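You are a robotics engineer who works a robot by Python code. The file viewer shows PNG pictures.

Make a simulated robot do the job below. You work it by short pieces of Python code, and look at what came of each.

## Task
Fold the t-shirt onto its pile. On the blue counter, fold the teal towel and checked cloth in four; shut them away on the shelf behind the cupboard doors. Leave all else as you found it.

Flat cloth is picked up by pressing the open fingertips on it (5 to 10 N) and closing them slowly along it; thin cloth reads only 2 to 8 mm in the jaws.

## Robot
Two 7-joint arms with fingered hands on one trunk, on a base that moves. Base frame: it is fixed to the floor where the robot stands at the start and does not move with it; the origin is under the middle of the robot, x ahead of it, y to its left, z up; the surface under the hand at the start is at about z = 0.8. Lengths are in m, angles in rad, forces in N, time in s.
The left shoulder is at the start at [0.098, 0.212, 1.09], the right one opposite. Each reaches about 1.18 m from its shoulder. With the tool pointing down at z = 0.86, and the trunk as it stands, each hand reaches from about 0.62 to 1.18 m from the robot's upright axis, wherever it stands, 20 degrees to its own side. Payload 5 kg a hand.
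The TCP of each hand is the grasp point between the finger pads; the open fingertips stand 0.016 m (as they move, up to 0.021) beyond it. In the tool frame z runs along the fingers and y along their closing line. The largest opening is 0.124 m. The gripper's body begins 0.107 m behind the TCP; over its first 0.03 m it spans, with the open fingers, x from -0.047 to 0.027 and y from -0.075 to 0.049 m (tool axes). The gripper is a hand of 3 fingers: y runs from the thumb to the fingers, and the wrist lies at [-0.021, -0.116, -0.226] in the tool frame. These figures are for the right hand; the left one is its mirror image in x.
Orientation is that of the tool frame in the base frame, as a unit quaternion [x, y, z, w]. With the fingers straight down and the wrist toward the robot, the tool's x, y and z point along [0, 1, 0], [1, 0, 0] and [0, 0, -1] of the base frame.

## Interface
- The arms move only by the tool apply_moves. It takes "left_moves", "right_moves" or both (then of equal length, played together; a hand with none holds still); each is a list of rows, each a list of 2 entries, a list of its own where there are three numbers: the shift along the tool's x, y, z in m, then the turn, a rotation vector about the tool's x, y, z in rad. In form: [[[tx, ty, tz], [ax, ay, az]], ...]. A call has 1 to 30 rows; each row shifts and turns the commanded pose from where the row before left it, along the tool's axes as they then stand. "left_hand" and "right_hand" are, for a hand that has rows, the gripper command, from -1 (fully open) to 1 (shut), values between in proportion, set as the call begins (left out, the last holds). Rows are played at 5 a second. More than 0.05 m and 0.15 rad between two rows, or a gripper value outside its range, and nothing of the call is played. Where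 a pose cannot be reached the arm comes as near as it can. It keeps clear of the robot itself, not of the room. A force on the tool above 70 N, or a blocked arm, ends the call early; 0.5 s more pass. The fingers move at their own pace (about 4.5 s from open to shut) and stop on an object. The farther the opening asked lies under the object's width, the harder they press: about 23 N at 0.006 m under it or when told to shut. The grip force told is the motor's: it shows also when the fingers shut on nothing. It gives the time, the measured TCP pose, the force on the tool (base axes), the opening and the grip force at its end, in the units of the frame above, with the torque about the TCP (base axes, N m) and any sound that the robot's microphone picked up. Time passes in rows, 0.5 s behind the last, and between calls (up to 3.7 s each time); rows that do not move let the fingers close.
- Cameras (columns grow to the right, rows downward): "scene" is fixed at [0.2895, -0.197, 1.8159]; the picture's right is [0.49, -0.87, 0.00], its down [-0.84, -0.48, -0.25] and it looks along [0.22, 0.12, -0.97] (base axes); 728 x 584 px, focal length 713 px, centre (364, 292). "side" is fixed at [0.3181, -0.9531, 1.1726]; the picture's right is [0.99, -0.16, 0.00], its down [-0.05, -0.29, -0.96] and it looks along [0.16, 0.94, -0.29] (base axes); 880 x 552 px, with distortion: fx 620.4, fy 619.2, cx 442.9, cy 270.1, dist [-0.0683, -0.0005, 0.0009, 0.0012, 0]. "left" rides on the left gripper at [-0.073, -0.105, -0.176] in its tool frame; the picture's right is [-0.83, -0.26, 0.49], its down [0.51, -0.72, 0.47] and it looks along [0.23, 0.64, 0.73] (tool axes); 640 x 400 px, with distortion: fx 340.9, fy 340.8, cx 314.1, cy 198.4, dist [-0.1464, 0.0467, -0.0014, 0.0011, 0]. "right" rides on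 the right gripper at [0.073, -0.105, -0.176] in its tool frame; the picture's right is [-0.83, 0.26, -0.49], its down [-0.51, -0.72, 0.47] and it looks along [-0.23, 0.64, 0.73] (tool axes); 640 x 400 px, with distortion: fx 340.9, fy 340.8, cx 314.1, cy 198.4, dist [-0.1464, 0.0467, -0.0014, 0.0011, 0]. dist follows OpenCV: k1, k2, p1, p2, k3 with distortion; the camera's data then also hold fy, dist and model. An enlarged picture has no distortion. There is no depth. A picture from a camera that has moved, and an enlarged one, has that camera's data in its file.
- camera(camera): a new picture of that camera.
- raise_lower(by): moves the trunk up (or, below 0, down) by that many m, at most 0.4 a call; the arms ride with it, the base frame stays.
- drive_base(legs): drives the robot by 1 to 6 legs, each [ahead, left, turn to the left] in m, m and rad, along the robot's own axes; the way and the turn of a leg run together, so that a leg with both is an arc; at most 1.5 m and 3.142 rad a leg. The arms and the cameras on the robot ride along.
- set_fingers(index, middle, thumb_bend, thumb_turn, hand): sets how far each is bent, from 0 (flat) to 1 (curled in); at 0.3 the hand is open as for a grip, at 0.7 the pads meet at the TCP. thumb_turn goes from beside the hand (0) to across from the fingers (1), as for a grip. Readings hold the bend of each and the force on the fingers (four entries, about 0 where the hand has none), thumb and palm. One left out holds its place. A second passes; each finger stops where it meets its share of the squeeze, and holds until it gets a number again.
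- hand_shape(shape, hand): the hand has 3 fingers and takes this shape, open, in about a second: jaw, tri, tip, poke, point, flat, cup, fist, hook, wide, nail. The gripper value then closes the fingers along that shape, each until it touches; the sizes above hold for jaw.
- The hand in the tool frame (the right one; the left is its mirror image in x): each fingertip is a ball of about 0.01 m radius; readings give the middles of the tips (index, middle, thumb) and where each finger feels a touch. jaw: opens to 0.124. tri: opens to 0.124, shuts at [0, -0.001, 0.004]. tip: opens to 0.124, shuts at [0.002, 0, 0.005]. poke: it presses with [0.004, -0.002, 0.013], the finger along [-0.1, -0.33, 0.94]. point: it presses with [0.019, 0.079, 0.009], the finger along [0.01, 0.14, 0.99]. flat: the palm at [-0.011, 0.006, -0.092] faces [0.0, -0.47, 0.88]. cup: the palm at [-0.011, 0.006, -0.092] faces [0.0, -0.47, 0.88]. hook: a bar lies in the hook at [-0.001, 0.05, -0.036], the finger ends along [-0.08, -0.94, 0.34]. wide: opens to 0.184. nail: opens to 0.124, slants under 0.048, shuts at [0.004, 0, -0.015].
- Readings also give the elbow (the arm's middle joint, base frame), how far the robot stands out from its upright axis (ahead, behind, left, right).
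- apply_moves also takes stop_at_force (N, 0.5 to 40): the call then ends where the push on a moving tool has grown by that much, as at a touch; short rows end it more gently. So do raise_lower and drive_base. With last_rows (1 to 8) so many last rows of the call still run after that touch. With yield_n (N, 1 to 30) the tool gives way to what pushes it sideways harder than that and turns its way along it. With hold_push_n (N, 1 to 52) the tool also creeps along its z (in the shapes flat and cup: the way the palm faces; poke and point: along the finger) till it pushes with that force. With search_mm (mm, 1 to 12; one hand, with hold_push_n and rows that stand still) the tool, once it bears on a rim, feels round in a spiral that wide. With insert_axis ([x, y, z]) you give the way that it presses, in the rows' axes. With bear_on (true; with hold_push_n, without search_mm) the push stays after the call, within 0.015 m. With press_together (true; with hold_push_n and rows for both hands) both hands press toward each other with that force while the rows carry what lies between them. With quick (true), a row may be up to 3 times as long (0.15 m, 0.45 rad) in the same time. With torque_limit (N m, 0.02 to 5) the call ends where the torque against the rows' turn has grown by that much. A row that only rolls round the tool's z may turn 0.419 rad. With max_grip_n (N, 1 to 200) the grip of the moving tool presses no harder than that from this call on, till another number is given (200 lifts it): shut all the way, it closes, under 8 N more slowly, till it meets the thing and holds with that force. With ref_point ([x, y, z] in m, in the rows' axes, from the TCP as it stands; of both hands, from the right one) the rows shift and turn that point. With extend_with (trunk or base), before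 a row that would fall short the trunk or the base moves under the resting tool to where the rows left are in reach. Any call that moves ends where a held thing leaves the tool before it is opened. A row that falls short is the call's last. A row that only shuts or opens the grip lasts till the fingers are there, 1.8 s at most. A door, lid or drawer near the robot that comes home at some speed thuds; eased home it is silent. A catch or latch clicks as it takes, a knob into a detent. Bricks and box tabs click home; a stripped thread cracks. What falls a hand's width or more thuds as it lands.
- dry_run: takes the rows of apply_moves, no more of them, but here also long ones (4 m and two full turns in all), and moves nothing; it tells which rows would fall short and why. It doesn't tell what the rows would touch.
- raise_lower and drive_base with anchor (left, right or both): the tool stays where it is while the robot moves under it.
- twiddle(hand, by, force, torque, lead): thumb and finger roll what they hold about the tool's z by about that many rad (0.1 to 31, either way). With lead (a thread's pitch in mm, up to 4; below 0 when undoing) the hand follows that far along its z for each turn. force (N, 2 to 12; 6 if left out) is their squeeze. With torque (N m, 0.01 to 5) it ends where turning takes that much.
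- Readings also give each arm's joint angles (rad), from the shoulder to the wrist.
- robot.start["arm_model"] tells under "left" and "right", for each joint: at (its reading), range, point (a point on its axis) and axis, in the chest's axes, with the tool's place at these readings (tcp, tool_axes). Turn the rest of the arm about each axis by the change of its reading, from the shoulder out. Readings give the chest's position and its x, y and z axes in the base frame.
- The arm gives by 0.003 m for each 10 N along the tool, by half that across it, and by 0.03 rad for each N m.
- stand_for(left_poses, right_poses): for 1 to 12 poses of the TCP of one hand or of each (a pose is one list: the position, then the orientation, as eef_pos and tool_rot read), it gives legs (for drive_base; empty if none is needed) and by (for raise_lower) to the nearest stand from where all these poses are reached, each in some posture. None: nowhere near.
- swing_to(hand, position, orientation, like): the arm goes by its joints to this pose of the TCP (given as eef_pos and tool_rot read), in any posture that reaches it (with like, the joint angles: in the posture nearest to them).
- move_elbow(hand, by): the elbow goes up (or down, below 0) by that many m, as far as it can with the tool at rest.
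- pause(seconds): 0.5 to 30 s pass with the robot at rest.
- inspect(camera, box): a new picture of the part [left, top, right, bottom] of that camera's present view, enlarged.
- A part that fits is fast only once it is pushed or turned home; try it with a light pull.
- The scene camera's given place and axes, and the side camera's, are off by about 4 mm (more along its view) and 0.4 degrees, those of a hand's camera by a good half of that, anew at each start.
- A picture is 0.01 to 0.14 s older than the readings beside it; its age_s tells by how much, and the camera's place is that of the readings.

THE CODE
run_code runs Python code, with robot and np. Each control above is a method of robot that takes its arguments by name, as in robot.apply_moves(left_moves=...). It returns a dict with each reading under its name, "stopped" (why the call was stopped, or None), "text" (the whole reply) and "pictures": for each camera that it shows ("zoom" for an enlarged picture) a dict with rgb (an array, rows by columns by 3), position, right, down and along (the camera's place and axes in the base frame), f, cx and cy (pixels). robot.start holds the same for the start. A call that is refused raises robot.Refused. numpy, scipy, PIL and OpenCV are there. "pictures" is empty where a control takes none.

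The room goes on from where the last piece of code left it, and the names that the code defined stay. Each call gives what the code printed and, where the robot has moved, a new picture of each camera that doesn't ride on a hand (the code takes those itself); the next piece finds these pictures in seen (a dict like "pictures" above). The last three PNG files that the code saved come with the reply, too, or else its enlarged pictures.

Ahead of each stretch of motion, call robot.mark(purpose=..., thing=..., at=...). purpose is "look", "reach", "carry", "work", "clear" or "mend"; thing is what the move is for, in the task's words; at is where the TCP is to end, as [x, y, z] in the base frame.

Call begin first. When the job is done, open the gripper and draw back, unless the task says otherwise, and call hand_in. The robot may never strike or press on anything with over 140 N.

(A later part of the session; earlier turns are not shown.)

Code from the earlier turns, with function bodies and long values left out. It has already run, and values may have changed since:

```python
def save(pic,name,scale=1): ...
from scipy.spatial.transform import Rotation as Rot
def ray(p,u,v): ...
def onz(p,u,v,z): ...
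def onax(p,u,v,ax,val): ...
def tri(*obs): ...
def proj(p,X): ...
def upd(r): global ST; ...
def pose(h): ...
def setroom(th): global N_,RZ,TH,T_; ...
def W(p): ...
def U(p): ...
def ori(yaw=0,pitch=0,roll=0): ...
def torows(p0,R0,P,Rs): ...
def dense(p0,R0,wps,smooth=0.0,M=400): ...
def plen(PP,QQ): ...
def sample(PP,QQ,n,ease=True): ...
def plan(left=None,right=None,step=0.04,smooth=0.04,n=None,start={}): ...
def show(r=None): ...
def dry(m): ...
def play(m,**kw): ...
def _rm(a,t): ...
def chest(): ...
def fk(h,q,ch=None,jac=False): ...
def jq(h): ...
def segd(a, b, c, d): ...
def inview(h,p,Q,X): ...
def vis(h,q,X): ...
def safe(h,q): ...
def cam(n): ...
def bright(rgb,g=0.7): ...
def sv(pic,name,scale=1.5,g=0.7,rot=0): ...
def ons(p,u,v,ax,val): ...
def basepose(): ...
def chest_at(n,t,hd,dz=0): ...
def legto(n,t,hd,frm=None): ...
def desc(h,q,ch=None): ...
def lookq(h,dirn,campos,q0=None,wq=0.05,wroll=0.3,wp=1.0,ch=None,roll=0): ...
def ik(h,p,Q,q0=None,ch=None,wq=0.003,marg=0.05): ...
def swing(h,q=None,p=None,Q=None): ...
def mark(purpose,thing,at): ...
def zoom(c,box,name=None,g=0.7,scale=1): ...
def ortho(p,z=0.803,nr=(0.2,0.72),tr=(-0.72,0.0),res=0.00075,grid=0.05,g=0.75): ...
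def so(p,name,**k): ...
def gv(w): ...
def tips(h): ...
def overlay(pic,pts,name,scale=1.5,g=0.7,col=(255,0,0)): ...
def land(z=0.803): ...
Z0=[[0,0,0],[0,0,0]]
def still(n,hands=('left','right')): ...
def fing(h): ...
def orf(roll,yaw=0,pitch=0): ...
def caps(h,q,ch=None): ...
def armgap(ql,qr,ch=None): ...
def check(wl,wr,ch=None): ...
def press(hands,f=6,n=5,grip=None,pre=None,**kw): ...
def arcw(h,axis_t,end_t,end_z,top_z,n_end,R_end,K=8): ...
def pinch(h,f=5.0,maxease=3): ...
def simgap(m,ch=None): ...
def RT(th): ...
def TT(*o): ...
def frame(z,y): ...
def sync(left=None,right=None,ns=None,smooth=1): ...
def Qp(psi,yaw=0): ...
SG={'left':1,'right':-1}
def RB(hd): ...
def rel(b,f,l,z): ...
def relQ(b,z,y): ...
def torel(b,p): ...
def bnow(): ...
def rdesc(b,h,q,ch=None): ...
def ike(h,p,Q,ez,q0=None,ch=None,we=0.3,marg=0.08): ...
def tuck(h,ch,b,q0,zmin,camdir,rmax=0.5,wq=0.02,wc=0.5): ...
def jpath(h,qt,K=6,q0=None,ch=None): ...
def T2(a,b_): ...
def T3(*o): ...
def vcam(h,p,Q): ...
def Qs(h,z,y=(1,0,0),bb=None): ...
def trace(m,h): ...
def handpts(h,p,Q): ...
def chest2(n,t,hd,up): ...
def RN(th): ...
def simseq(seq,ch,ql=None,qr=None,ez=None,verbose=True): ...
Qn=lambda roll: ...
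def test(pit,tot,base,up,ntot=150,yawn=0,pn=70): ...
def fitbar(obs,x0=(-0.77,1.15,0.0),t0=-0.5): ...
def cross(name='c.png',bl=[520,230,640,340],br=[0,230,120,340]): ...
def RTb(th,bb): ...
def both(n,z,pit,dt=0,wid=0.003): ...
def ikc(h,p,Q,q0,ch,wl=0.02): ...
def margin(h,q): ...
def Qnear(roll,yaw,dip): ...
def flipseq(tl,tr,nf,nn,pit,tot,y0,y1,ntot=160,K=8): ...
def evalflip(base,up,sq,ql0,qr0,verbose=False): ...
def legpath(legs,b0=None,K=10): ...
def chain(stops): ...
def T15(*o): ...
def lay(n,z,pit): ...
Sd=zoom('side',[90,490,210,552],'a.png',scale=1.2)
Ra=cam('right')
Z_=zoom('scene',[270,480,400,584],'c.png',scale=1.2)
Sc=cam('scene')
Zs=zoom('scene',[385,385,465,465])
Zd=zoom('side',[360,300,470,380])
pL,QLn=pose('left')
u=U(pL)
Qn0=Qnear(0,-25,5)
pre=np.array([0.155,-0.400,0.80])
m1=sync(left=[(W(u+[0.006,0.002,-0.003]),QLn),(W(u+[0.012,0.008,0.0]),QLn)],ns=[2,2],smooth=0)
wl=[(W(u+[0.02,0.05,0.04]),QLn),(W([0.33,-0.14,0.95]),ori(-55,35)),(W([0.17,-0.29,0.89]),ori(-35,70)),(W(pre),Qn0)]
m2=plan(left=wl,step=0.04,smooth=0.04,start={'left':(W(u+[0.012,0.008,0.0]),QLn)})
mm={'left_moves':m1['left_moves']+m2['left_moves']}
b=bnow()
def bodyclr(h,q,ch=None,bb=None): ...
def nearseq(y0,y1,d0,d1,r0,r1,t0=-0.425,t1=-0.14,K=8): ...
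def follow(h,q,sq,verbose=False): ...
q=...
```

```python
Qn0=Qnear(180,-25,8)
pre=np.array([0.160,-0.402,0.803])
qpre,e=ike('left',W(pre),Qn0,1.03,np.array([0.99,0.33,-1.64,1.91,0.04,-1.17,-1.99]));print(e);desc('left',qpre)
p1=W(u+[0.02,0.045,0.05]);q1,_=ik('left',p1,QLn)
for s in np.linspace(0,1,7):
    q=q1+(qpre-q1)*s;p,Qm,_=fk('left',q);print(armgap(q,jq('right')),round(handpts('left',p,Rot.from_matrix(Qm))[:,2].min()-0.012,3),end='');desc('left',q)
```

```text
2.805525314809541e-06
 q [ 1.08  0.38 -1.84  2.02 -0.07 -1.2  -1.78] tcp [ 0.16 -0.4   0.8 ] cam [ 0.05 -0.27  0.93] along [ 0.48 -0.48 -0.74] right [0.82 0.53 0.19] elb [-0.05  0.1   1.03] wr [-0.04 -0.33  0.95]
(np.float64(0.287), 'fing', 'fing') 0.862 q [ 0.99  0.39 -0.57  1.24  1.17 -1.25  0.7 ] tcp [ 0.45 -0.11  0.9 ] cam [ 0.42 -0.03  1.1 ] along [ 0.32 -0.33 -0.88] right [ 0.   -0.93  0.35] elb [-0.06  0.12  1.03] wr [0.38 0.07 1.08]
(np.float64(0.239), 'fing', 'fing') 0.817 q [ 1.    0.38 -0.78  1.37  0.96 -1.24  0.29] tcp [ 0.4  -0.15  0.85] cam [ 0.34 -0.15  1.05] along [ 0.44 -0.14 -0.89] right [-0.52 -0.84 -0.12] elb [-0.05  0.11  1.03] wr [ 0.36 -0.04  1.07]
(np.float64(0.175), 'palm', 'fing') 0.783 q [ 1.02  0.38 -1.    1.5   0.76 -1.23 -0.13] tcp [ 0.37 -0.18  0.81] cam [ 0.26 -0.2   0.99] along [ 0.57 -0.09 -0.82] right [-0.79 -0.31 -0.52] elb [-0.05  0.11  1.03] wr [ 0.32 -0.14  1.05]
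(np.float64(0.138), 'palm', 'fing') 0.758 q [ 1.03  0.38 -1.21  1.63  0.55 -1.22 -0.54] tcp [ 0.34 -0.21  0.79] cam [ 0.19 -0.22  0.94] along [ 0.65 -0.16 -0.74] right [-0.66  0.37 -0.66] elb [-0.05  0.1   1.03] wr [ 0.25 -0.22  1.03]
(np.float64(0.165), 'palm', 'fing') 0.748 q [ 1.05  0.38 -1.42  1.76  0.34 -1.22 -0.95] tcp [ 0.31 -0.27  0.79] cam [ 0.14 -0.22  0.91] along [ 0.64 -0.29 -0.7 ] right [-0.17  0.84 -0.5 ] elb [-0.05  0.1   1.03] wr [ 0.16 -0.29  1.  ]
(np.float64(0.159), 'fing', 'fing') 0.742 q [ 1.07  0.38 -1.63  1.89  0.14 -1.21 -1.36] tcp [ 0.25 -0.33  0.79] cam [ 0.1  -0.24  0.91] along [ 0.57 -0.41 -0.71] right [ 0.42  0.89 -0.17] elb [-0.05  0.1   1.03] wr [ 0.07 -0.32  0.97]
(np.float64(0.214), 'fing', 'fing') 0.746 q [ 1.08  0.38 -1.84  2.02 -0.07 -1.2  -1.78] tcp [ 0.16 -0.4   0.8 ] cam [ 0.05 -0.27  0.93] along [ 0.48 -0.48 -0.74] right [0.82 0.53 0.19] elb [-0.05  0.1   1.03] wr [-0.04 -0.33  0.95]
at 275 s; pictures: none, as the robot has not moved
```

```python
def Qj(s): return Rot.from_matrix(fk('left',q1+(qpre-q1)*s)[1])
wl=[(p1,QLn),(W([0.36,-0.15,0.935]),Qj(0.3)),(W([0.24,-0.26,0.93]),Qj(0.62)),(W([0.15,-0.37,0.875]),Qj(0.92)),(W(pre),Qn0)]
m2=plan(left=wl,step=0.04,smooth=0.04,start={'left':(W(u+[0.012,0.008,0.0]),QLn)})
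mm={'left_moves':m1['left_moves']+m2['left_moves']};print(len(mm['left_moves']))
q=jq('left')
for i,(p,Q) in enumerate(trace(mm,'left')):
    q,e=ik('left',p,Q,q)
    X=handpts('left',p,Q);over=X[X[:,0]>0.19]
    if i%3==0 or i==len(mm['left_moves'])-1: print(i,round(e,3),armgap(q,jq('right'))[0],round(over[:,2].min()-0.012,3) if len(over) else None,round(bodyclr('left',q),2),end='');desc('left',q)
sq=nearseq(-25,-10,8,15,180,25,t0=-0.428,t1=-0.14)
print(follow('left',q,sq,True)[:3])
def longrows(h,wps):
    p,Q=pose(h);return torows(p,Q,[w[0] for w in wps],[w[1] for w in wps])
PRn=pose('right')[1];ur=U(pose('right')[0])
fr=[(W([0.425,-0.295-0.155*np.cos(np.pi*k/8),0.856+0.12*np.sin(np.pi*k/8)]),RN(-100*k/8)*RT(-12*k/8)*PRn) for k in range(9)]
try:
    dry({'left_moves':longrows('left',wl+sq),'right_moves':longrows('right',[pose('right')]*len(wl)+fr)})
except Exception as ex: print(ex)
```

```text
43
0 0.0 0.24 0.811 0.11 q [ 0.92  0.35 -0.6   1.26  1.12 -1.17  0.72] tcp [ 0.43 -0.15  0.85] cam [ 0.4  -0.07  1.05] along [ 0.32 -0.33 -0.88] right [ 0.   -0.93  0.35] elb [-0.07  0.1   1.01] wr [0.36 0.02 1.03]
3 0.0 0.247 0.812 0.11 q [ 0.94  0.34 -0.6   1.22  1.13 -1.17  0.69] tcp [ 0.44 -0.14  0.85] cam [ 0.41 -0.07  1.05] along [ 0.32 -0.33 -0.88] right [ 0.   -0.93  0.35] elb [-0.06  0.1   1.01] wr [0.37 0.03 1.03]
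6 0.0 0.283 0.868 0.13 q [ 1.    0.4  -0.61  1.27  1.15 -1.27  0.62] tcp [ 0.44 -0.11  0.9 ] cam [ 0.41 -0.05  1.11] along [ 0.33 -0.3  -0.89] right [-0.11 -0.95  0.27] elb [-0.05  0.12  1.04] wr [0.38 0.05 1.09]
9 0.0 0.272 0.881 0.14 q [ 1.04  0.42 -0.7   1.37  1.1  -1.31  0.43] tcp [ 0.41 -0.12  0.91] cam [ 0.37 -0.09  1.12] along [ 0.38 -0.21 -0.9 ] right [-0.38 -0.92  0.06] elb [-0.05  0.13  1.05] wr [0.37 0.01 1.12]
12 0.0 0.264 0.895 0.15 q [ 1.08  0.45 -0.8   1.48  1.03 -1.35  0.26] tcp [ 0.39 -0.13  0.92] cam [ 0.33 -0.13  1.13] along [ 0.44 -0.14 -0.88] right [-0.6  -0.78 -0.17] elb [-0.04  0.14  1.07] wr [ 0.35 -0.03  1.15]
15 0.0 0.258 0.908 0.15 q [ 1.12  0.47 -0.9   1.61  0.95 -1.38  0.1 ] tcp [ 0.37 -0.15  0.93] cam [ 0.28 -0.16  1.13] along [ 0.52 -0.1  -0.85] right [-0.74 -0.54 -0.39] elb [-0.04  0.15  1.08] wr [ 0.33 -0.08  1.17]
18 0.0 0.234 0.909 0.16 q [ 1.15  0.48 -1.01  1.73  0.87 -1.4  -0.07] tcp [ 0.34 -0.17  0.93] cam [ 0.22 -0.19  1.12] along [ 0.58 -0.1  -0.81] right [-0.8  -0.24 -0.54] elb [-0.03  0.16  1.09] wr [ 0.29 -0.13  1.18]
21 0.0 0.212 0.905 0.16 q [ 1.18  0.48 -1.14  1.85  0.79 -1.42 -0.23] tcp [ 0.31 -0.2   0.93] cam [ 0.17 -0.21  1.1 ] along [ 0.62 -0.13 -0.77] right [-0.77  0.1  -0.63] elb [-0.03  0.16  1.09] wr [ 0.24 -0.19  1.18]
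24 0.0 0.21 0.9 0.16 q [ 1.21  0.48 -1.27  1.96  0.69 -1.44 -0.39] tcp [ 0.28 -0.22  0.93] cam [ 0.12 -0.22  1.08] along [ 0.64 -0.18 -0.74] right [-0.63  0.42 -0.65] elb [-0.02  0.15  1.1 ] wr [ 0.19 -0.23  1.17]
27 0.0 0.215 0.894 0.16 q [ 1.25  0.46 -1.41  2.06  0.58 -1.46 -0.56] tcp [ 0.25 -0.25  0.93] cam [ 0.08 -0.23  1.07] along [ 0.65 -0.23 -0.72] right [-0.41  0.68 -0.6 ] elb [-0.01  0.15  1.11] wr [ 0.13 -0.27  1.15]
30 0.0 0.21 0.88 0.16 q [ 1.28  0.43 -1.57  2.13  0.46 -1.46 -0.73] tcp [ 0.22 -0.28  0.92] cam [ 0.05 -0.23  1.05] along [ 0.65 -0.3  -0.7 ] right [-0.14  0.86 -0.49] elb [0.   0.14 1.12] wr [ 0.08 -0.3   1.13]
33 0.0 0.21 0.862 0.13 q [ 1.32  0.4  -1.73  2.16  0.33 -1.44 -0.91] tcp [ 0.2  -0.31  0.9 ] cam [ 0.03 -0.24  1.02] along [ 0.62 -0.36 -0.69] right [ 0.17  0.92 -0.34] elb [0.02 0.12 1.12] wr [ 0.03 -0.32  1.09]
36 0.0 0.216 None 0.09 q [ 1.36  0.35 -1.9   2.18  0.22 -1.41 -1.09] tcp [ 0.17 -0.34  0.89] cam [ 0.02 -0.24  1.01] along [ 0.57 -0.42 -0.7 ] right [ 0.45  0.88 -0.15] elb [0.03 0.11 1.13] wr [-0.02 -0.33  1.06]
39 0.0 0.222 None 0.06 q [ 1.4   0.29 -2.06  2.16  0.11 -1.35 -1.26] tcp [ 0.15 -0.37  0.86] cam [ 0.02 -0.25  0.99] along [ 0.52 -0.45 -0.72] right [0.69 0.72 0.05] elb [0.05 0.08 1.14] wr [-0.04 -0.33  1.02]
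42 0.0 0.214 None 0.06 q [ 1.41  0.23 -2.19  2.02 -0.   -1.21 -1.38] tcp [ 0.16 -0.4   0.8 ] cam [ 0.05 -0.27  0.93] along [ 0.48 -0.48 -0.74] right [0.82 0.53 0.19] elb [0.06 0.06 1.14] wr [-0.04 -0.33  0.95]
0.0 0.11 q [ 1.43  0.17 -2.14  1.91  0.08 -1.13 -1.41] tcp [ 0.21 -0.43  0.8 ] cam [ 0.1  -0.29  0.93] along [ 0.48 -0.48 -0.74] right [0.82 0.53 0.19] elb [0.07 0.03 1.15] wr [ 0.02 -0.36  0.95]
0.0 0.13 q [ 1.44  0.32 -2.01  2.03  0.12 -0.96 -1.27] tcp [ 0.21 -0.42  0.86] cam [ 0.1  -0.26  0.96] along [ 0.42 -0.65 -0.63] right [ 0.78  0.61 -0.11] elb [0.05 0.1  1.16] wr [ 0.03 -0.32  1.01]
0.0 0.15 q [ 1.4   0.5  -1.88  2.12  0.13 -0.76 -1.12] tcp [ 0.21 -0.39  0.91] cam [ 0.1  -0.21  0.97] along [ 0.4  -0.78 -0.47] right [ 0.69  0.6  -0.4 ] elb [0.   0.17 1.16] wr [ 0.04 -0.26  1.05]
0.0 0.17 q [ 1.3   0.68 -1.73  2.18  0.11 -0.52 -0.95] tcp [ 0.21 -0.34  0.94] cam [ 0.09 -0.16  0.96] along [ 0.43 -0.86 -0.27] right [ 0.57  0.5  -0.65] elb [-0.07  0.23  1.14] wr [ 0.05 -0.19  1.06]
0.0 0.17 q [ 1.08  0.84 -1.5   2.18  0.08 -0.26 -0.77] tcp [ 0.21 -0.28  0.95] cam [ 0.07 -0.12  0.94] along [ 0.5  -0.86 -0.06] right [ 0.44  0.31 -0.84] elb [-0.16  0.27  1.11] wr [ 0.04 -0.12  1.04]
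0.0 0.17 q [ 0.74  0.9  -1.16  2.13  0.1  -0.01 -0.66] tcp [ 0.21 -0.23  0.95] cam [ 0.05 -0.09  0.9 ] along [ 0.59 -0.8   0.14] right [ 0.33  0.07 -0.94] elb [-0.25  0.28  1.07] wr [ 0.03 -0.06  1.  ]
0.0 0.17 q [ 0.45  0.86 -0.88  2.03  0.23  0.22 -0.62] tcp [ 0.21 -0.18  0.92] cam [ 0.04 -0.08  0.85] along [ 0.69 -0.65  0.31] right [ 0.24 -0.2  -0.95] elb [-0.32  0.25  1.02] wr [ 0.02 -0.02  0.94]
0.0 0.15 q [ 0.28  0.76 -0.74  1.91  0.38  0.41 -0.58] tcp [ 0.21 -0.15  0.89] cam [ 0.02 -0.09  0.81] along [ 0.78 -0.45  0.42] right [ 0.2  -0.46 -0.86] elb [-0.37  0.21  0.98] wr [ 0.   -0.01  0.87]
0.0 0.11 q [ 0.18  0.62 -0.67  1.78  0.51  0.57 -0.52] tcp [ 0.21 -0.14  0.84] cam [ 0.01 -0.13  0.76] along [ 0.86 -0.21  0.47] right [ 0.21 -0.69 -0.69] elb [-0.39  0.15  0.94] wr [-0.02 -0.03  0.81]
(np.float64(0.0), np.float64(0.33), np.float64(0.108))
every row is in reach
left fingertips at the last pose, as now bent (base frame): [[0.181, -0.192, 0.843], [0.191, -0.171, 0.849], [0.181, -0.177, 0.828]]
right fingertips at the last pose, as now bent (base frame): [[0.395, -0.225, 0.85], [0.387, -0.237, 0.864], [0.376, -0.221, 0.854]]
at 275 s; pictures: scene, side
```

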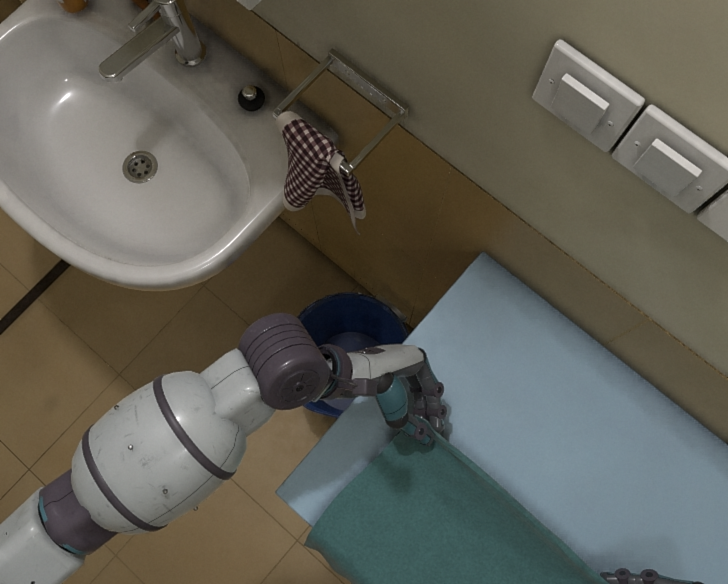

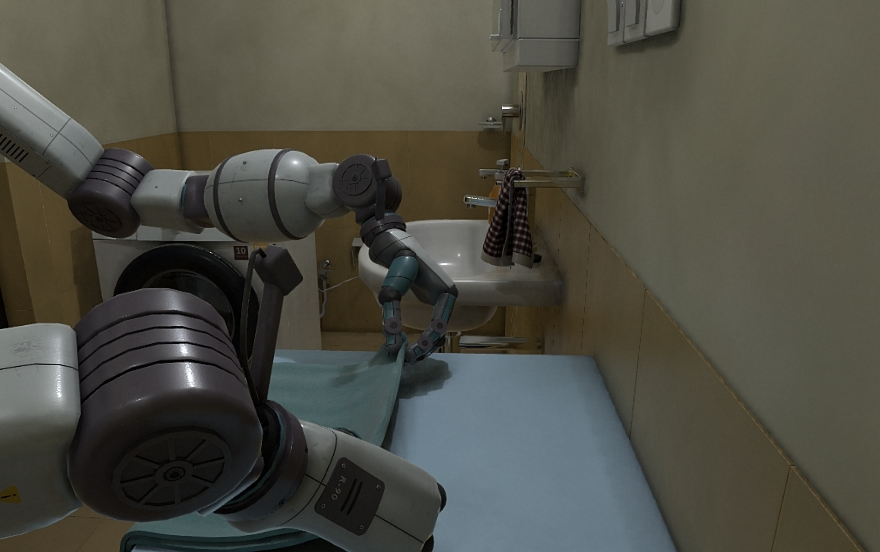

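```python
mark('clear','teal towel',p1)
r=play({'left_moves':m1['left_moves']+m2['left_moves'][:2]},left_hand=gv(0.03))
mark('reach','teal towel',W(pre))
r=play({'left_moves':m2['left_moves'][2:]},left_hand=gv(0.05));show(r)
La=cam('left');sv(La,'b.png',2);Sc=cam('scene');so(Sc,'c.png',z=0.808,nr=(0.1,0.7),tr=(-0.65,0.0))
print(jq('left'))
```

```text
stopped: None | clock 285.4 | sound []
left room [ 0.1606 -0.403   0.8024] z-ax [ 0.9  -0.42 -0.14] y-ax [-0.13  0.06 -0.99] F [-1.6 -1.   1.3] w 0.0494 gf 0.1 elb [0.06 0.06 1.13]
right room [ 0.4253 -0.4508  0.8567] z-ax [-0.2   0.76 -0.62] y-ax [ 0.89 -0.12 -0.44] F [2.  0.  1.8] w 0.0 gf 23.0 elb [-0.03 -0.83  1.06]
base room [-0.33   -0.3137] 11.4 chest [-0.3196 -0.3153  1.3511] out [0.77, 0.26, 0.37, 0.66]
[ 1.401  0.225 -2.183  2.016 -0.005 -1.216 -1.381]
at 285 s; pictures: scene, side, b.png, c.png
```

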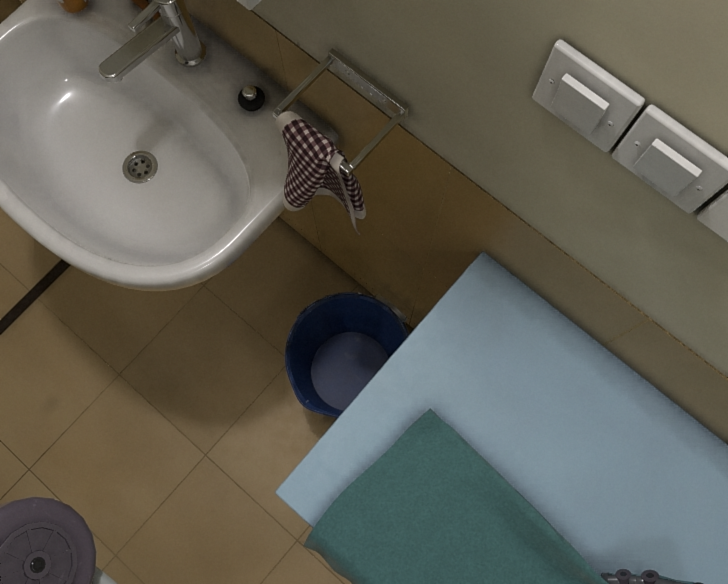

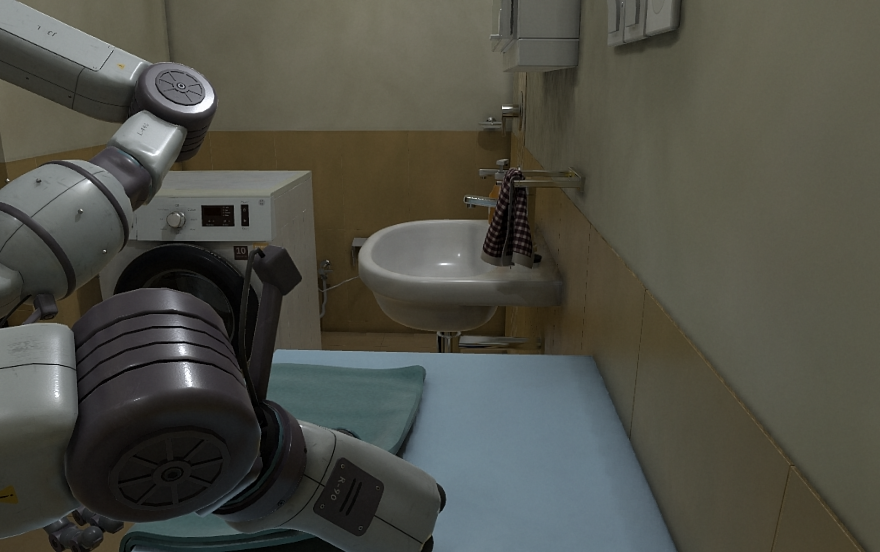

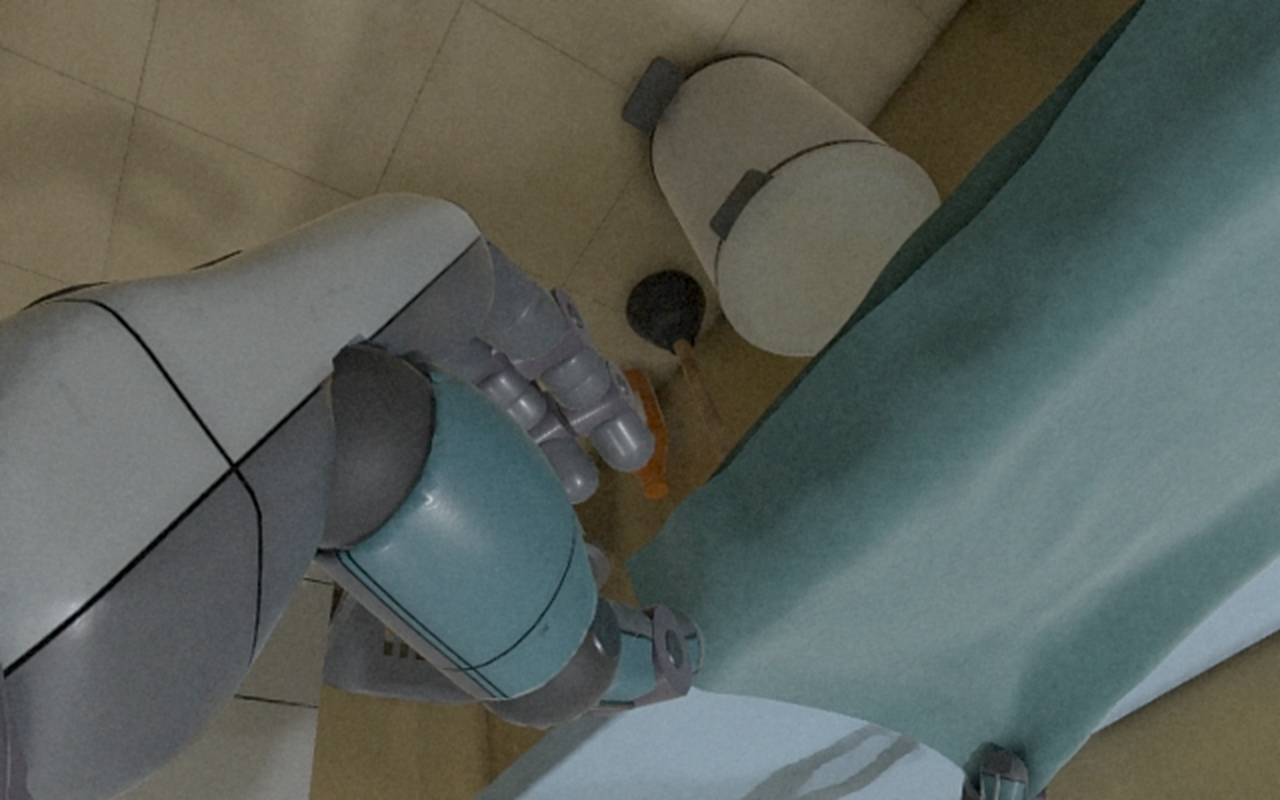

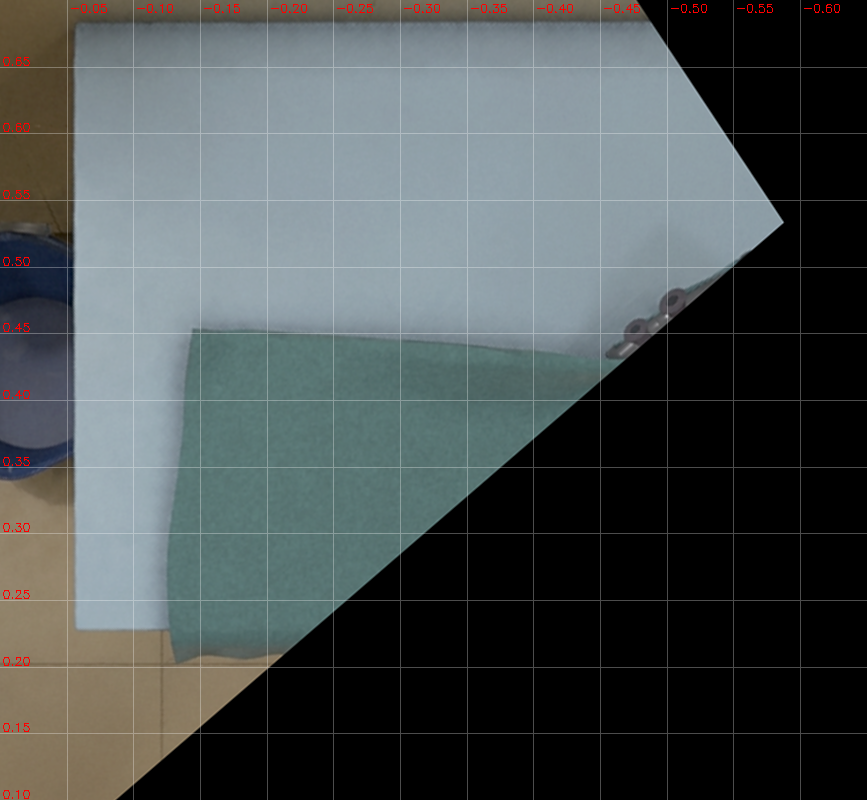

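```python
Zl=zoom('left',[280,200,420,370],'a.png',scale=2.2)
for nm,(u_,v_) in dict(corner=(627,563),e1=(680,505),e2=(790,385),e3top=(950,245),e3bot=(900,250),e4=(1140,5),fold=(700,690)).items():
    print(nm,[ons(La,u_/2,v_/2,0,n).round(3) for n in(0.205,0.215,0.225)])
print('counter edge',ons(La,485/2,795/2,2,0.8),ons(La,600/2,712/2,2,0.8))
zoom('side',[30,480,190,552],'b.png',scale=1.2);
```

```text
corner [array([ 0.205, -0.456,  0.766]), array([ 0.215, -0.467,  0.756]), array([ 0.225, -0.479,  0.746])]
e1 [array([ 0.205, -0.416,  0.766]), array([ 0.215, -0.425,  0.756]), array([ 0.225, -0.435,  0.745])]
e2 [array([ 0.205, -0.349,  0.766]), array([ 0.215, -0.354,  0.756]), array([ 0.225, -0.359,  0.745])]
e3top [array([ 0.205, -0.28 ,  0.777]), array([ 0.215, -0.281,  0.767]), array([ 0.225, -0.281,  0.758])]
e3bot [array([ 0.205, -0.291,  0.762]), array([ 0.215, -0.293,  0.752]), array([ 0.225, -0.294,  0.741])]
e4 [array([ 0.205, -0.202,  0.77 ]), array([ 0.215, -0.198,  0.76 ]), array([ 0.225, -0.194,  0.75 ])]
fold [array([ 0.205, -0.434,  0.835]), array([ 0.215, -0.444,  0.829]), array([ 0.225, -0.454,  0.823])]
counter edge [ 0.2158 -0.6293  0.8   ] [ 0.2253 -0.5223  0.8   ]
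at 285 s; pictures: a.png, b.png
```

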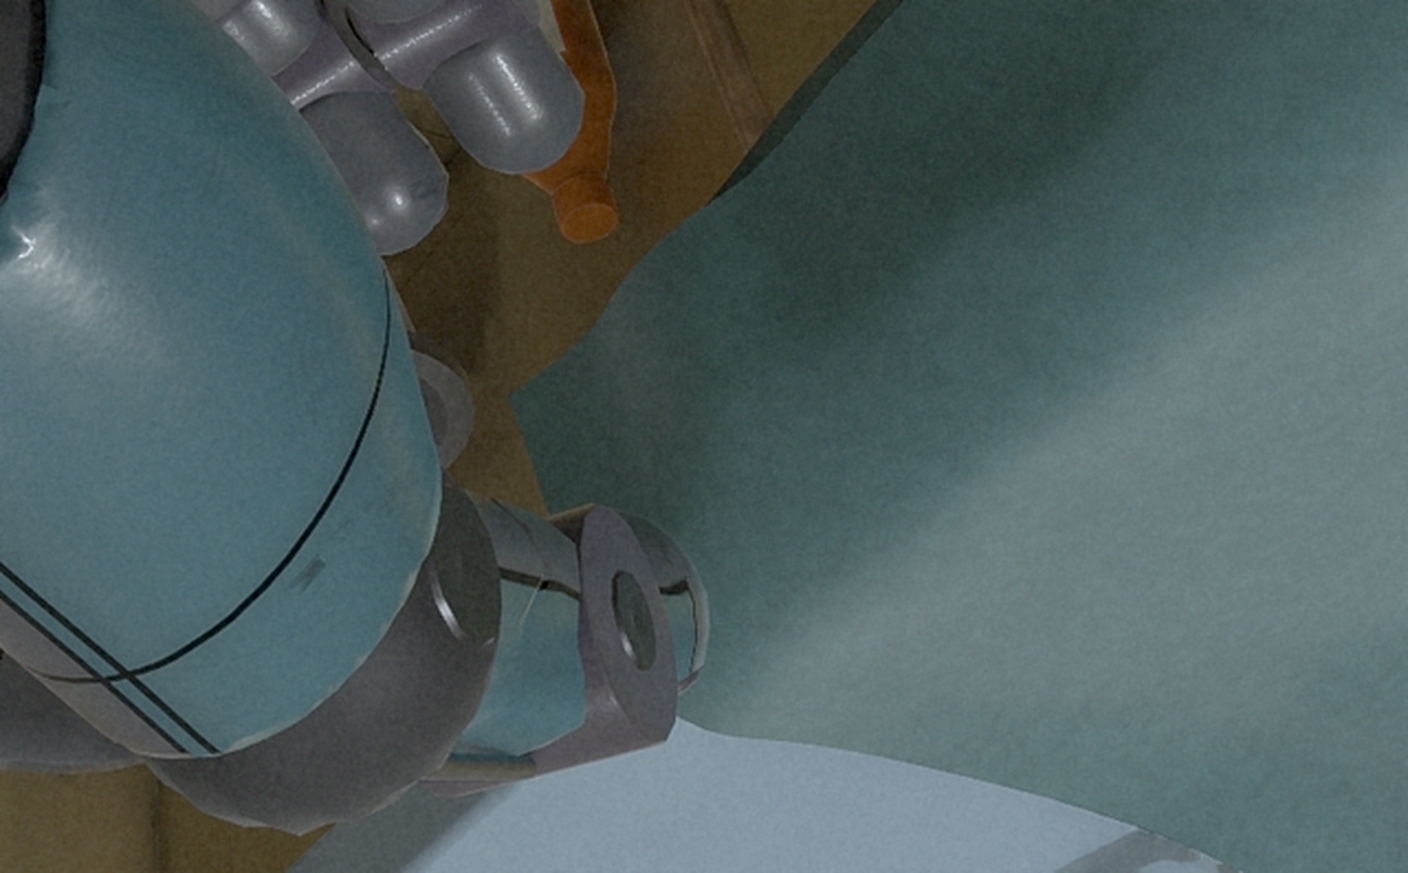

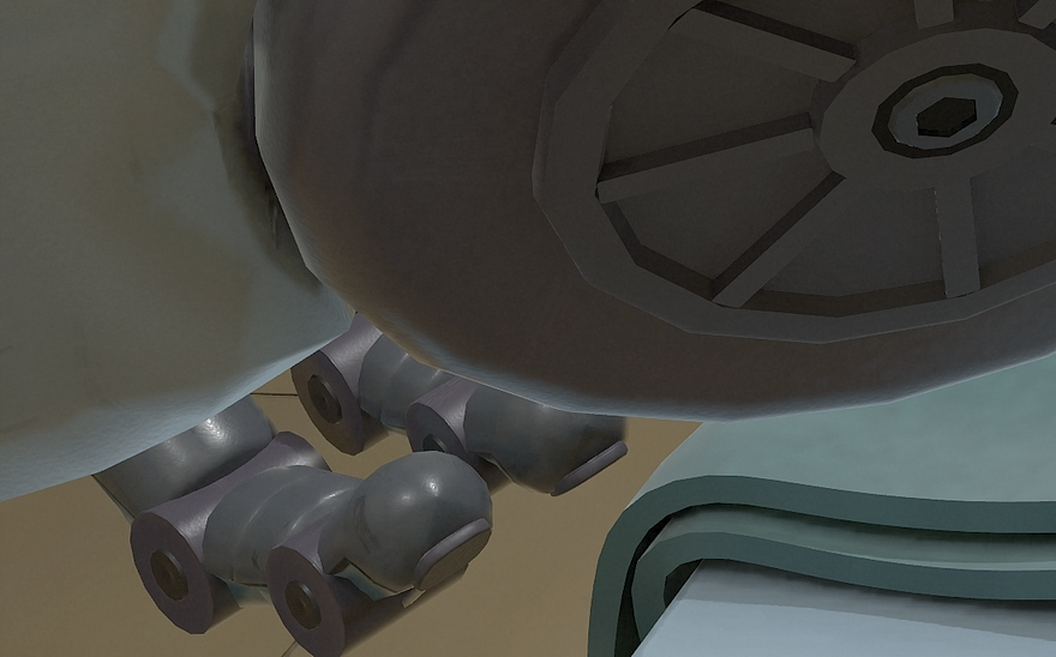

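```python
print('slab bottom',ons(La,485/2,795/2,0,0.226),ons(La,548/2,730/2,0,0.226),'top',ons(La,535/2,800/2,0,0.226),ons(La,612/2,713/2,0,0.226))
Qh=Qnear(180,-15,-8)
def tcp_for(h,Q,tip,w):
    "TCP (room) that puts the foremost lower fingertip's centre at n,z of tip; t is the TCP's own"
    T=U(Q.apply(np.array([[0.009,0.01+w/2,0.005],[-0.016,0.01+w/2,0.005]])*[-SG[h],1,1]))
    return np.array([tip[0]-T[:,0].max(),tip[1],tip[2]-T[:,2].mean()])
w=0.078
pts=[(0.19,-0.42,0.741),(0.225,-0.428,0.738),(0.240,-0.428,0.757),(0.224,-0.428,0.762),(0.2125,-0.428,0.768),(0.2125,-0.428,0.783)]
T=[tcp_for('left',Qh,p_,w) for p_ in pts];print(np.round(T,3))
for t_ in T: print(U(W(t_)+Qh.apply([0,-0.011-w/2,0.004])).round(3),end='')
mA=sync(left=[(W(t_),Qh) for t_ in T[:3]],ns=[5,3,2],smooth=1)
dry({'left_moves':longrows('left',[(W(t_),Qh) for t_ in T]+nearseq(-15,-10,-5,15,180,25,t0=-0.428,t1=-0.14)),'right_moves':longrows('right',[pose('right')]*len(T)+fr)});
```

```text
slab bottom [ 0.226  -0.651   0.7921] [ 0.226  -0.5715  0.787 ] top [ 0.226  -0.5929  0.815 ] [ 0.226  -0.5142  0.8042]
[[ 0.176 -0.42   0.789]
 [ 0.211 -0.428  0.786]
 [ 0.226 -0.428  0.805]
 [ 0.21  -0.428  0.81 ]
 [ 0.199 -0.428  0.816]
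 [ 0.199 -0.428  0.831]]
[ 0.173 -0.419  0.839][ 0.208 -0.427  0.836][ 0.223 -0.427  0.855][ 0.207 -0.427  0.86 ][ 0.196 -0.427  0.866][ 0.196 -0.427  0.881]every row is in reach
left fingertips at the last pose, as now bent (base frame): [[0.183, -0.203, 0.866], [0.193, -0.185, 0.876], [0.18, -0.162, 0.809]]
right fingertips at the last pose, as now bent (base frame): [[0.395, -0.224, 0.85], [0.387, -0.236, 0.864], [0.375, -0.219, 0.854]]
at 285 s; pictures: scene, side
```

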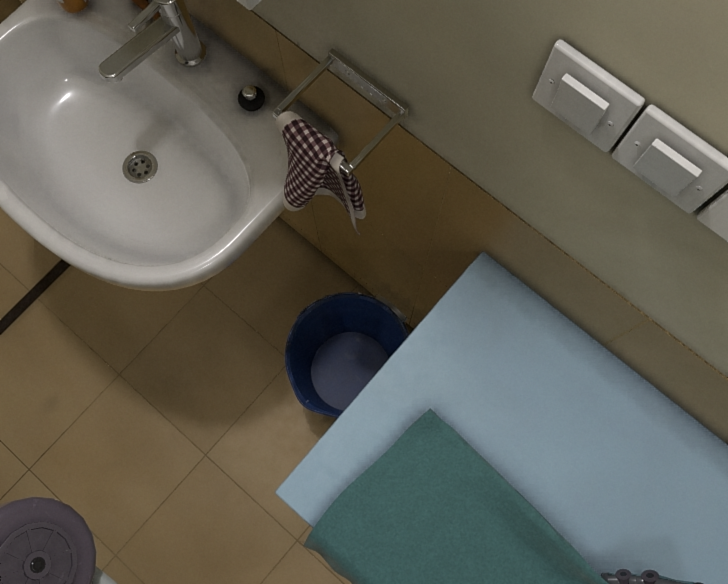

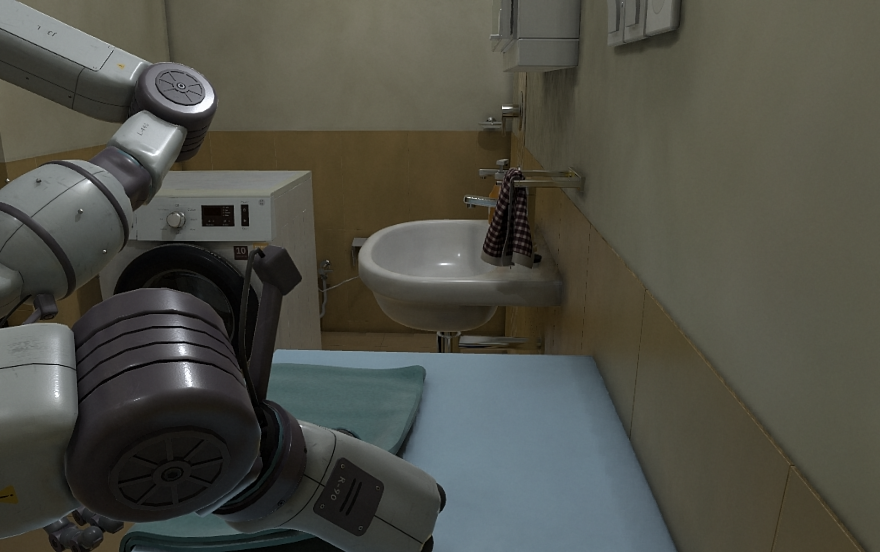

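```python
Zl=zoom('left',[230,335,350,400],'a.png',scale=2,g=0.55);print(Zl['rgb'].shape)
```

```text
(397, 640, 3)
at 285 s; pictures: a.png
```

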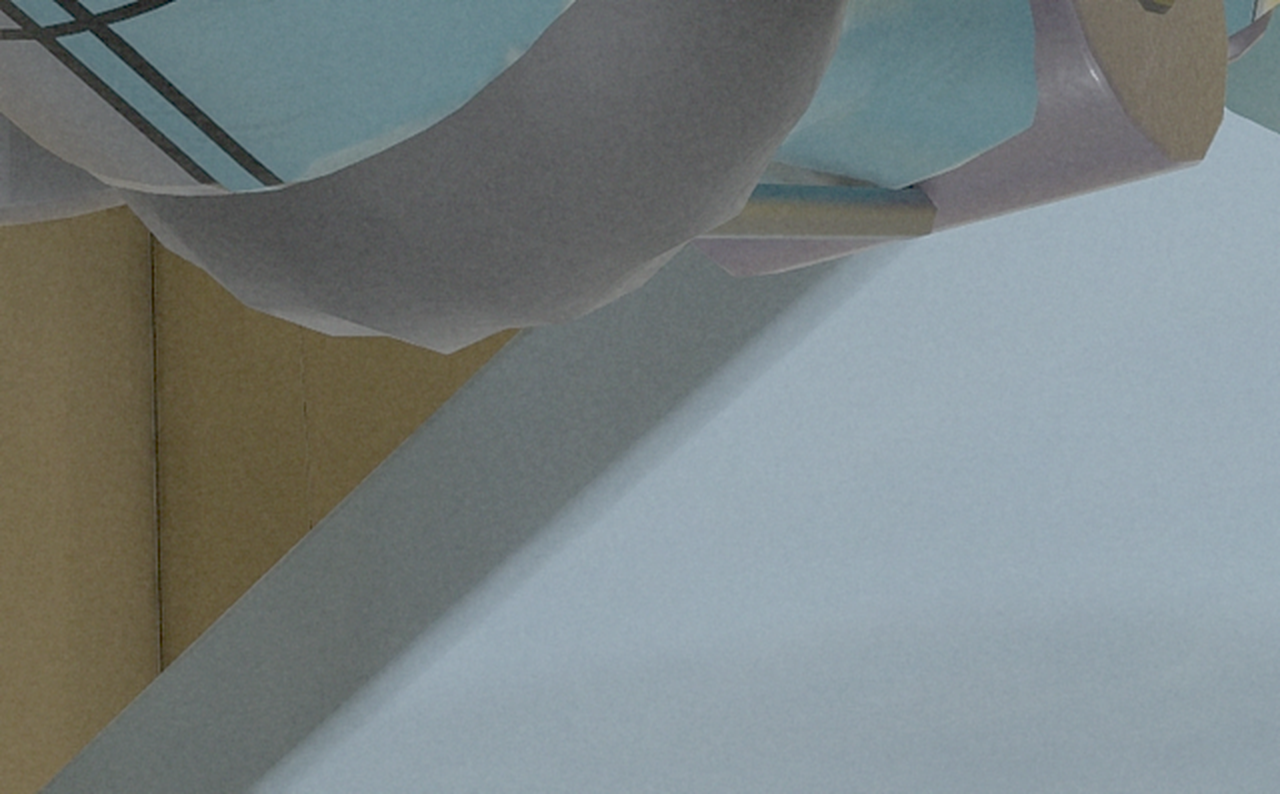

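```python
for u_,v_ in((262,790),(860,258)): print('top',ons(Zl,u_/2,v_/2,2,0.8).round(4),ons(Zl,u_/2,v_/2,2,0.804).round(4))
for u_,v_ in((42,790),(520,332)): print('bot',[ons(Zl,u_/2,v_/2,0,n).round(4) for n in(0.228,0.234)])
Zs=zoom('side',[30,480,190,552]);overlay(Zs,tips('left'),'a.png',scale=1.2);print(U(tips('left')))
```

```text
top [ 0.2367 -0.6434  0.8   ] [ 0.2309 -0.632   0.804 ]
top [ 0.2365 -0.5219  0.8   ] [ 0.2307 -0.5142  0.804 ]
bot [array([ 0.228, -0.68 ,  0.787]), array([ 0.234 , -0.6936,  0.7823])]
bot [array([ 0.228 , -0.567 ,  0.7867]), array([ 0.234 , -0.5769,  0.782 ])]
[[ 0.1637 -0.3963  0.7671]
 [ 0.1544 -0.4162  0.7673]
 [ 0.1682 -0.4077  0.837 ]]
at 285 s; pictures: a.png
```

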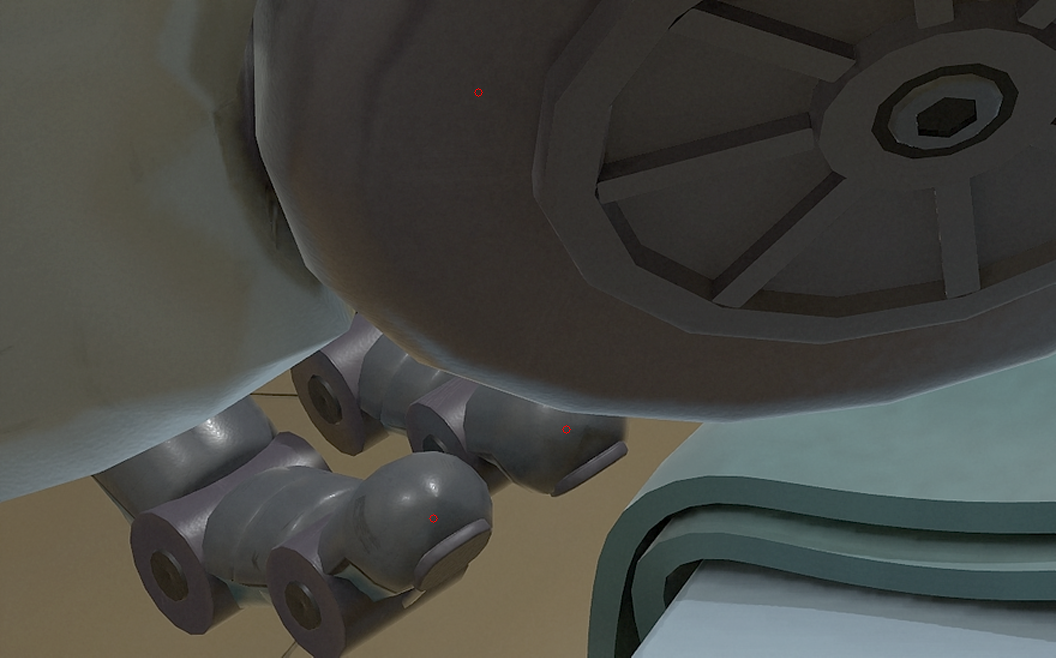

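```python
pts=[(0.188,-0.42,0.740),(0.228,-0.428,0.737),(0.243,-0.428,0.762),(0.226,-0.428,0.767),(0.2145,-0.428,0.772),(0.2145,-0.428,0.788)]
T=[tcp_for('left',Qh,p_,w) for p_ in pts]
mA=sync(left=[(W(t_),Qh) for t_ in T],ns=[5,3,3,2,2,2],smooth=0)
mark('reach','teal towel',W(T[-1]))
r=play(mA,left_hand=gv(w));show(r);fing('left')
Zl=zoom('left',[260,160,420,400],'a.png',scale=2)
Zs=zoom('side',[30,440,190,552],'b.png',scale=1.2)
```

```text
stopped: None | clock 289.9 | sound []
left room [ 0.2017 -0.4265  0.8354] z-ax [ 0.96 -0.25  0.14] y-ax [ 0.14 -0.03 -0.99] F [-1.1 -2.4  2.8] w 0.0753 gf 0.1 elb [0.   0.04 1.04]
right room [ 0.4252 -0.4508  0.8567] z-ax [-0.2   0.76 -0.62] y-ax [ 0.89 -0.12 -0.44] F [1.7 0.2 1.5] w 0.0 gf 22.7 elb [-0.03 -0.83  1.06]
base room [-0.33   -0.3137] 11.4 chest [-0.32   -0.3152  1.3514] out [0.77, 0.26, 0.36, 0.65]
left tips [[-0.0094, 0.0484, 0.0044], [0.0152, 0.0482, 0.0044], [-0.0002, -0.0488, 0.0034]] ff [0.0, 0.0, 0.0, 0.0, 0.0, 0.0] bend [0.45, 0.45, 0.46, 1.0]
at 290 s; pictures: scene, side, a.png, b.png
```

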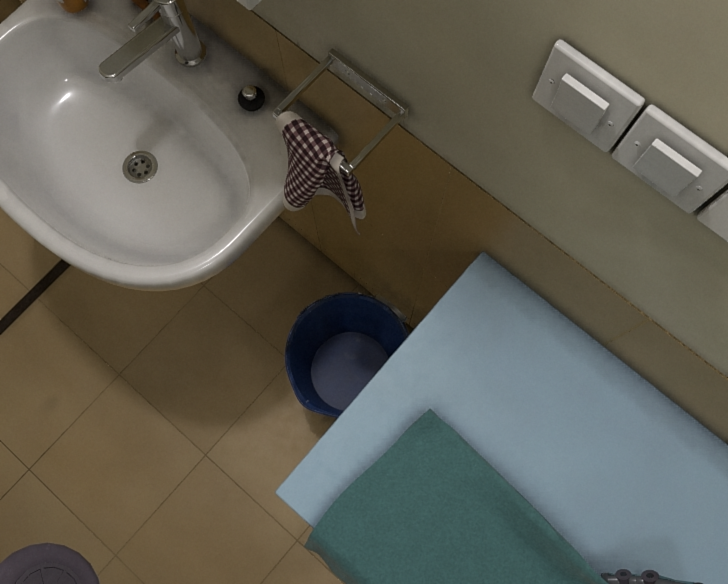

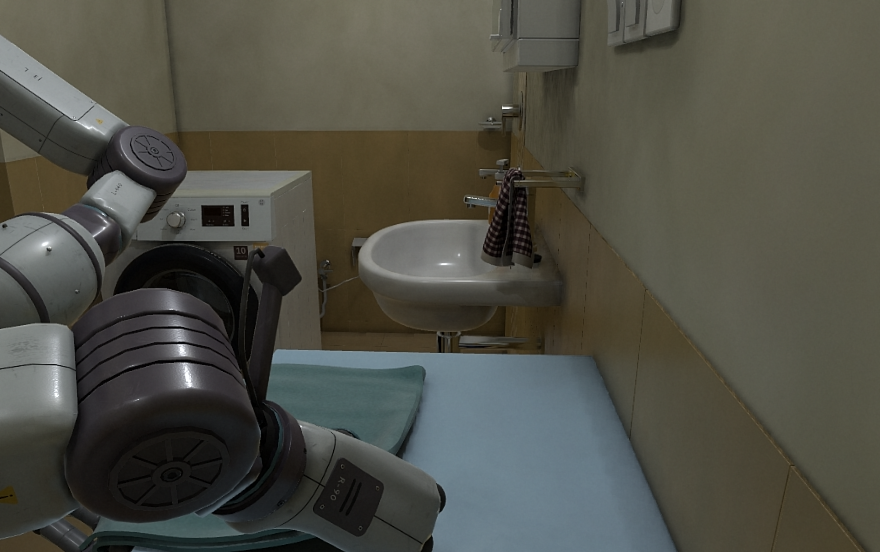

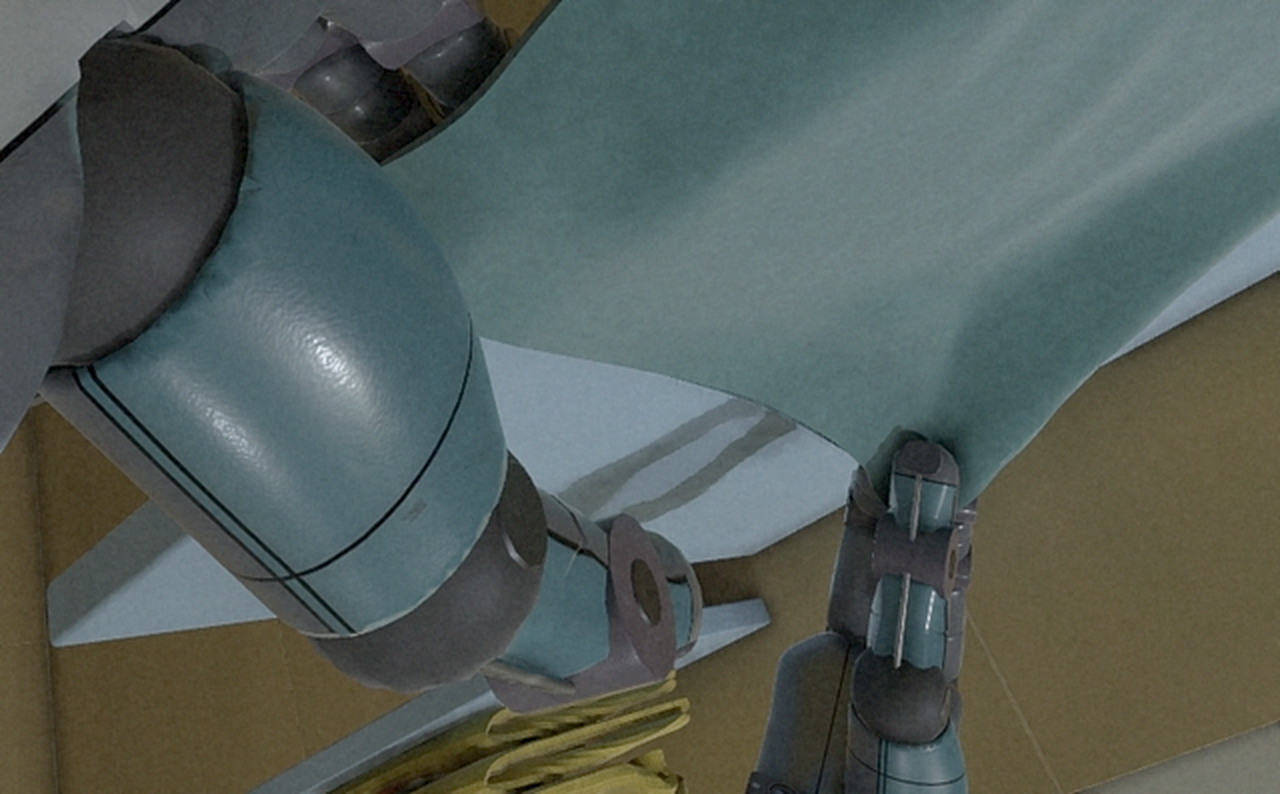

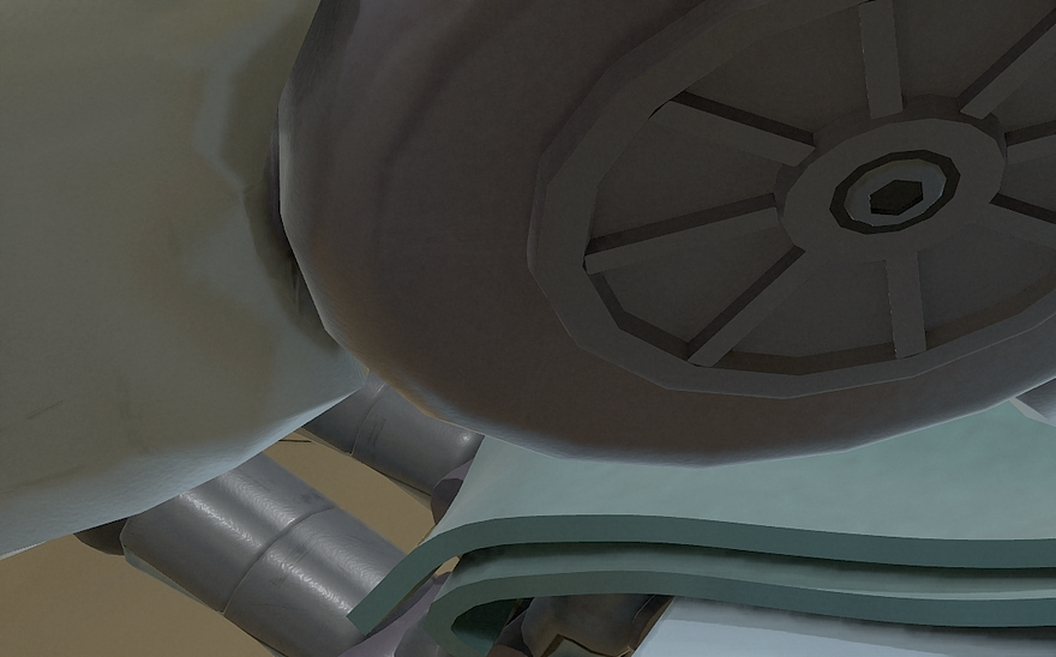

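```python
Qg=Qnear(180,-15,3)
m=sync(left=[(W([0.204,-0.4265,0.817]),Qg)],ns=[12],smooth=0);m={k:v+[Z0]*2 for k,v in m.items()}
mark('reach','teal towel',W([0.204,-0.4265,0.817]))
r=play(m,left_hand=1);show(r);fing('left')
Zl=zoom('left',[260,160,420,400],'a.png',scale=2)
Zs=zoom('side',[30,440,190,552],'b.png',scale=1.2)
Sc=cam('scene');so(Sc,'c.png',z=0.812,nr=(0.1,0.7),tr=(-0.65,0.0))
```

```text
stopped: None | clock 293.6 | sound []
left room [ 0.2039 -0.4267  0.8173] z-ax [ 0.97 -0.26 -0.05] y-ax [-0.05  0.01 -1.  ] F [-1.  -1.5  2.1] w 0.0 gf 11.5 elb [0.01 0.04 1.05]
right room [ 0.4252 -0.4508  0.8567] z-ax [-0.2   0.76 -0.62] y-ax [ 0.89 -0.12 -0.44] F [2.  0.3 1.5] w 0.0 gf 23.4 elb [-0.03 -0.83  1.06]
base room [-0.33   -0.3137] 11.4 chest [-0.32   -0.3152  1.3514] out [0.77, 0.26, 0.36, 0.65]
left tips [[-0.009, 0.0068, 0.0064], [0.0152, 0.0045, 0.0074], [0.0002, -0.0159, 0.0046]] ff [0.1, 0.1, 0.0, 0.0, 0.0, 0.0] bend [0.68, 0.71, 0.7, 1.0]
at 294 s; pictures: scene, side, a.png, b.png, c.png
```

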